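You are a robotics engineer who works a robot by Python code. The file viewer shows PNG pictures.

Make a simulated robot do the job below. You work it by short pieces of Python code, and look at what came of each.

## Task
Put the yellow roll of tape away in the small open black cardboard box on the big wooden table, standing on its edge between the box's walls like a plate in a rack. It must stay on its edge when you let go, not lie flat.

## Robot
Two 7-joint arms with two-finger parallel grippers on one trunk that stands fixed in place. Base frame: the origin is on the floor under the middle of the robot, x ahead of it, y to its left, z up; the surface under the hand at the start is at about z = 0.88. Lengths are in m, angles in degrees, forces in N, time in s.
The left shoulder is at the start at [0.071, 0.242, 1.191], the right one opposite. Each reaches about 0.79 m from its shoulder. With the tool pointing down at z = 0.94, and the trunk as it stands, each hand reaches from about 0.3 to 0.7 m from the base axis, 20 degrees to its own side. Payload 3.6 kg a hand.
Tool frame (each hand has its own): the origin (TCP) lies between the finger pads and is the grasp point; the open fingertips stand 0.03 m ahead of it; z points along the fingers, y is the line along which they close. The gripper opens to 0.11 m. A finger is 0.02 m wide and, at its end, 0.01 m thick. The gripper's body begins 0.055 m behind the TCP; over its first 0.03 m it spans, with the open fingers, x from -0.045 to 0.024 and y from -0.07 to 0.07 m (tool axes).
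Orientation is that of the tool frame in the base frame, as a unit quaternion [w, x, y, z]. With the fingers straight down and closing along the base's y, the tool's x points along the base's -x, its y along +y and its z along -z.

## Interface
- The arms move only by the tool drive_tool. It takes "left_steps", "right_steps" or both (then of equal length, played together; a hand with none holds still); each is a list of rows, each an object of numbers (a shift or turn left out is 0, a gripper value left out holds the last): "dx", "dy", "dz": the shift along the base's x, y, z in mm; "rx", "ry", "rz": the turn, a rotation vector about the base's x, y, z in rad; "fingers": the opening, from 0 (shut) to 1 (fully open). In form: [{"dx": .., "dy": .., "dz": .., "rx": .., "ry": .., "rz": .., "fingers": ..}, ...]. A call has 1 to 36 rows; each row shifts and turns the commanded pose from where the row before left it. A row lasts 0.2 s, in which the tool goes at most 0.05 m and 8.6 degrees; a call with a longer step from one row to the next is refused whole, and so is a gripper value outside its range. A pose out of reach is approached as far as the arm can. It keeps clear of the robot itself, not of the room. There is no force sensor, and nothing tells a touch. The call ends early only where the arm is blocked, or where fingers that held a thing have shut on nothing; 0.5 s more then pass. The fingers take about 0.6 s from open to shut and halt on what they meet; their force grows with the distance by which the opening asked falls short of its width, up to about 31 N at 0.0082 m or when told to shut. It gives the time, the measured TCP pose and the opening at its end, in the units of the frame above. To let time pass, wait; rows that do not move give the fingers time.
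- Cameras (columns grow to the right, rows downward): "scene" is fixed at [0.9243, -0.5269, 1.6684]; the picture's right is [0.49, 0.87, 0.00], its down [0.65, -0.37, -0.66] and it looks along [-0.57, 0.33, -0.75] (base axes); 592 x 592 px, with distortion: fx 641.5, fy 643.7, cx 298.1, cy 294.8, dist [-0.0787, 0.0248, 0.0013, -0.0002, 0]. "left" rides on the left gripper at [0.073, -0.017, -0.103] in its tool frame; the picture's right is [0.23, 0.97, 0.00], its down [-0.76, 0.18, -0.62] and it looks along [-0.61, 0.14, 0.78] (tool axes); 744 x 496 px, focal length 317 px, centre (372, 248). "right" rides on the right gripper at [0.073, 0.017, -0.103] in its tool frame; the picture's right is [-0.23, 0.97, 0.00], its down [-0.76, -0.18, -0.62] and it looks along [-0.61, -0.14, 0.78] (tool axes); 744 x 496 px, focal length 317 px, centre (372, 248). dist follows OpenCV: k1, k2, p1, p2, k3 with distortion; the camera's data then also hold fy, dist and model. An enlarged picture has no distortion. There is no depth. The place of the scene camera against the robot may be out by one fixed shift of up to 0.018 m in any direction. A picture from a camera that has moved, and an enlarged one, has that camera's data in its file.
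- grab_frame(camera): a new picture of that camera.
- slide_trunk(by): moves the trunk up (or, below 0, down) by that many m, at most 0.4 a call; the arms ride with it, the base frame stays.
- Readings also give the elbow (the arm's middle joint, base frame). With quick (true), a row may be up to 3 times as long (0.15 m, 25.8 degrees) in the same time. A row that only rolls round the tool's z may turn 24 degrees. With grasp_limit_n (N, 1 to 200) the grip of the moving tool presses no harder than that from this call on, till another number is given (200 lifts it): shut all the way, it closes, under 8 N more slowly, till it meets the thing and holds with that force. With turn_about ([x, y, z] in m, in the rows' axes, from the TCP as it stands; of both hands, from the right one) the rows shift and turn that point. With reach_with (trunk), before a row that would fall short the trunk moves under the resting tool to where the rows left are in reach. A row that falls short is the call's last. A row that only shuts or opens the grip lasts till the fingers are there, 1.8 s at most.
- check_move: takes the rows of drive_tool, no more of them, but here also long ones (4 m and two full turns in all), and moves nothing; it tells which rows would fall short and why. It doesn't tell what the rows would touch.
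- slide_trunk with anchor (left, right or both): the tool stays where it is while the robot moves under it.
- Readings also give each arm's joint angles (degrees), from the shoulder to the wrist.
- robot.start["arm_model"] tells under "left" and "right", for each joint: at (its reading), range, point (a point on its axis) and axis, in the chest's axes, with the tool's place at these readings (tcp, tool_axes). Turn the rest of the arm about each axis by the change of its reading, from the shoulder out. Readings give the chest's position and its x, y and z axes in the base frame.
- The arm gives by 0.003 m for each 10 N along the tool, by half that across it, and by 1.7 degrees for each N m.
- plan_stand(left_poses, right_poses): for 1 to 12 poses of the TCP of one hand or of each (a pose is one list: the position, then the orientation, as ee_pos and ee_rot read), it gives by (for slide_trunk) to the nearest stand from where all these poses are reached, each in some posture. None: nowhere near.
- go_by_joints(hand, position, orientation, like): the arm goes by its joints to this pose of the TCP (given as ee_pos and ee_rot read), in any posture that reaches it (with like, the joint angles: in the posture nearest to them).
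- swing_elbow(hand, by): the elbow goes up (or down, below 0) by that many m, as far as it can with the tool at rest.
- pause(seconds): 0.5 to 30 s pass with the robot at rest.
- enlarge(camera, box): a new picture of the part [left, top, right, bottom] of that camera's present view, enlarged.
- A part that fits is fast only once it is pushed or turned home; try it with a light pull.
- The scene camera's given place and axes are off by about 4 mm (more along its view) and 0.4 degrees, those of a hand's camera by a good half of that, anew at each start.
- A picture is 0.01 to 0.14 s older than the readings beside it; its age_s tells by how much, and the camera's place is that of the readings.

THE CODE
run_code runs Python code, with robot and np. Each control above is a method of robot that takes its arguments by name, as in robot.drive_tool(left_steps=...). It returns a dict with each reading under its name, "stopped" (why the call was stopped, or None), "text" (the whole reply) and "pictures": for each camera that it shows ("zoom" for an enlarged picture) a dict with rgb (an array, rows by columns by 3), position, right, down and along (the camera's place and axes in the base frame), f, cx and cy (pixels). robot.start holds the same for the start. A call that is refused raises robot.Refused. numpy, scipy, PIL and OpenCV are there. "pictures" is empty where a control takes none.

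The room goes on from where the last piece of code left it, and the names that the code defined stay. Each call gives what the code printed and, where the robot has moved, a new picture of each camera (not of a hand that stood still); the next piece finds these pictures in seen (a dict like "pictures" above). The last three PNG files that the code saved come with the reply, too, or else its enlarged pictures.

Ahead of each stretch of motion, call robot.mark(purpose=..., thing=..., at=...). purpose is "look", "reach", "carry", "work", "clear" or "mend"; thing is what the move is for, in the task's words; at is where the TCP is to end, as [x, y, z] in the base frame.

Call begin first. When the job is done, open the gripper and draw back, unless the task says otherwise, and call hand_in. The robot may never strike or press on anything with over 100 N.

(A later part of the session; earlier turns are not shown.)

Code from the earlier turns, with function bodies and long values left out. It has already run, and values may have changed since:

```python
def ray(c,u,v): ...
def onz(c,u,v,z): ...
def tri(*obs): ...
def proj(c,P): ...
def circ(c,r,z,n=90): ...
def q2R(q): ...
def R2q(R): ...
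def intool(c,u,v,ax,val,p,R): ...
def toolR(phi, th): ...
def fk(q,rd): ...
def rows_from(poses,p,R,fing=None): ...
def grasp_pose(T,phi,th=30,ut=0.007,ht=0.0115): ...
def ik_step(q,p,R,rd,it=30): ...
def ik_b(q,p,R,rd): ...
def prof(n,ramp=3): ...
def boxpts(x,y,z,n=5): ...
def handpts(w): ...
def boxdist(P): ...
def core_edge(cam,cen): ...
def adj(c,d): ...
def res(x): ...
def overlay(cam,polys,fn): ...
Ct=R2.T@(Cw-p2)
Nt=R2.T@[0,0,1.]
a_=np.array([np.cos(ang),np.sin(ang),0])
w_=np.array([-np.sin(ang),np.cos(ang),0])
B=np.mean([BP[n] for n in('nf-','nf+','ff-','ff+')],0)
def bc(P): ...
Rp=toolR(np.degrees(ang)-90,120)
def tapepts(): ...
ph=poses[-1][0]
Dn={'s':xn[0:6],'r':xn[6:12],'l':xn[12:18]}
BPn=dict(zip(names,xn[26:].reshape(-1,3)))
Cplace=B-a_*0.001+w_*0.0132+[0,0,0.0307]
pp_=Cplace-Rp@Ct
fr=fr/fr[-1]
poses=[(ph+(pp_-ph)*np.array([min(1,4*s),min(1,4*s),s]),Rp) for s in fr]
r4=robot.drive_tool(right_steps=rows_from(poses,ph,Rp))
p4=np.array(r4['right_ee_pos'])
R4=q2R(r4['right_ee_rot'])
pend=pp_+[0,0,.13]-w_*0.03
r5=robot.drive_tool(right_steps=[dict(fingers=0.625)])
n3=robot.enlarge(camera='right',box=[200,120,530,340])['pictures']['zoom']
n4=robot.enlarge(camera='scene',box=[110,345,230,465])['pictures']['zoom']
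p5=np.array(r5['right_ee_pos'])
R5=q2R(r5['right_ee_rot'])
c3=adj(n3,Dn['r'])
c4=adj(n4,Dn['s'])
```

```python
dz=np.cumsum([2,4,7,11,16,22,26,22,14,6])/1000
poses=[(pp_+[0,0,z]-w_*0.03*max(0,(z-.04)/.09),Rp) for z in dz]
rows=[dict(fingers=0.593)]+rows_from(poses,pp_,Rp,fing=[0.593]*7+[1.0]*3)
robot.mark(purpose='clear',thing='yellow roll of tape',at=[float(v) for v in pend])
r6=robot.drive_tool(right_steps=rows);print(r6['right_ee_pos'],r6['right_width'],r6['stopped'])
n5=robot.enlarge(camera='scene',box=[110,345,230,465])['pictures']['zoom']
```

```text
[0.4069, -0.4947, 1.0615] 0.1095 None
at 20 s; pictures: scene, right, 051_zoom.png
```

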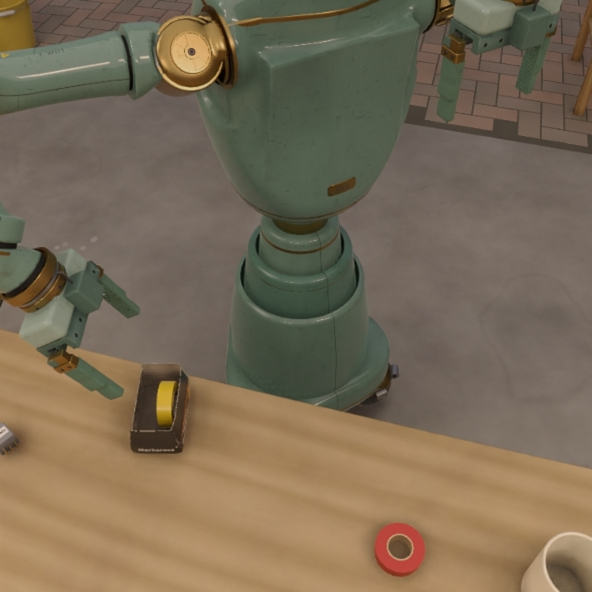

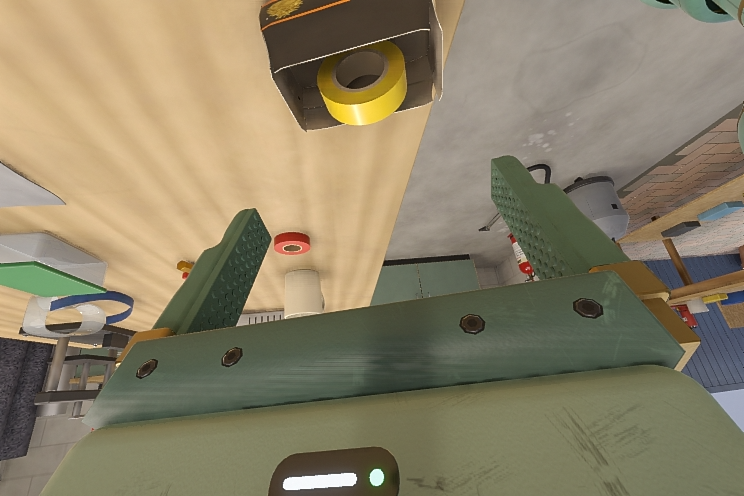

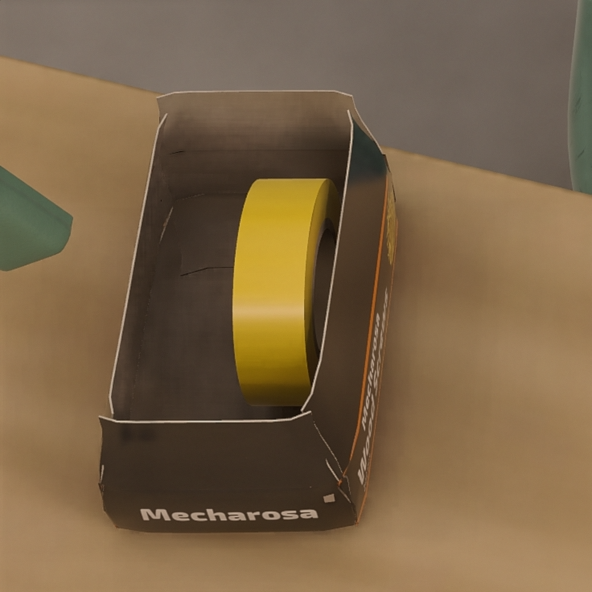

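```python
robot.pause(seconds=2)
n6=robot.enlarge(camera='scene',box=[110,345,230,465])['pictures']['zoom']
n7=robot.enlarge(camera='right',box=[240,0,465,150])['pictures']['zoom']
```

```text
at 22 s; pictures: scene, 054_zoom.png, 055_zoom.png
```

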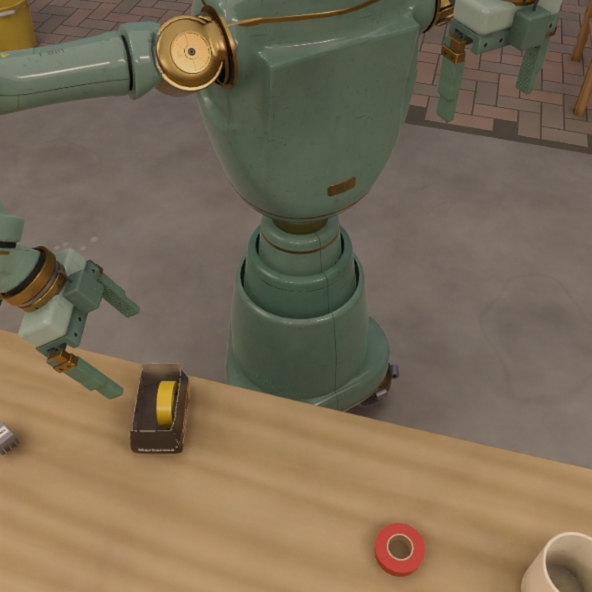

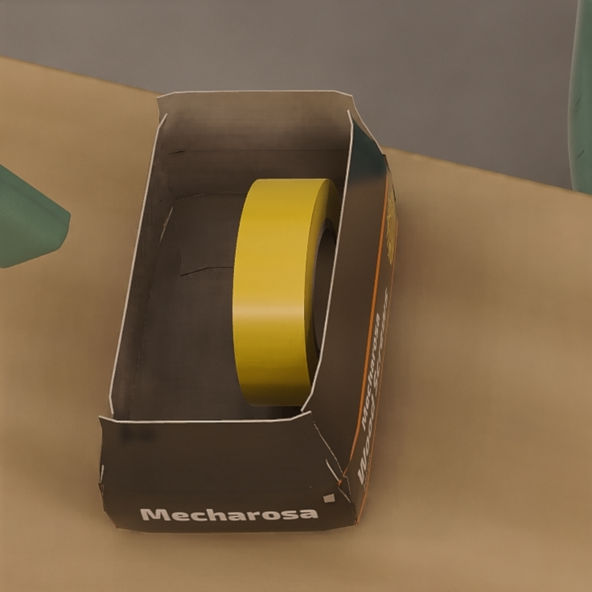

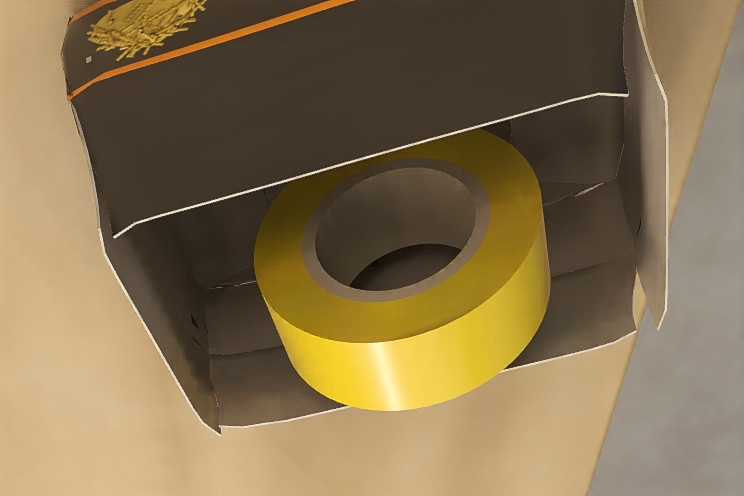

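Request:
hand_in()

```text
Handed in.
```

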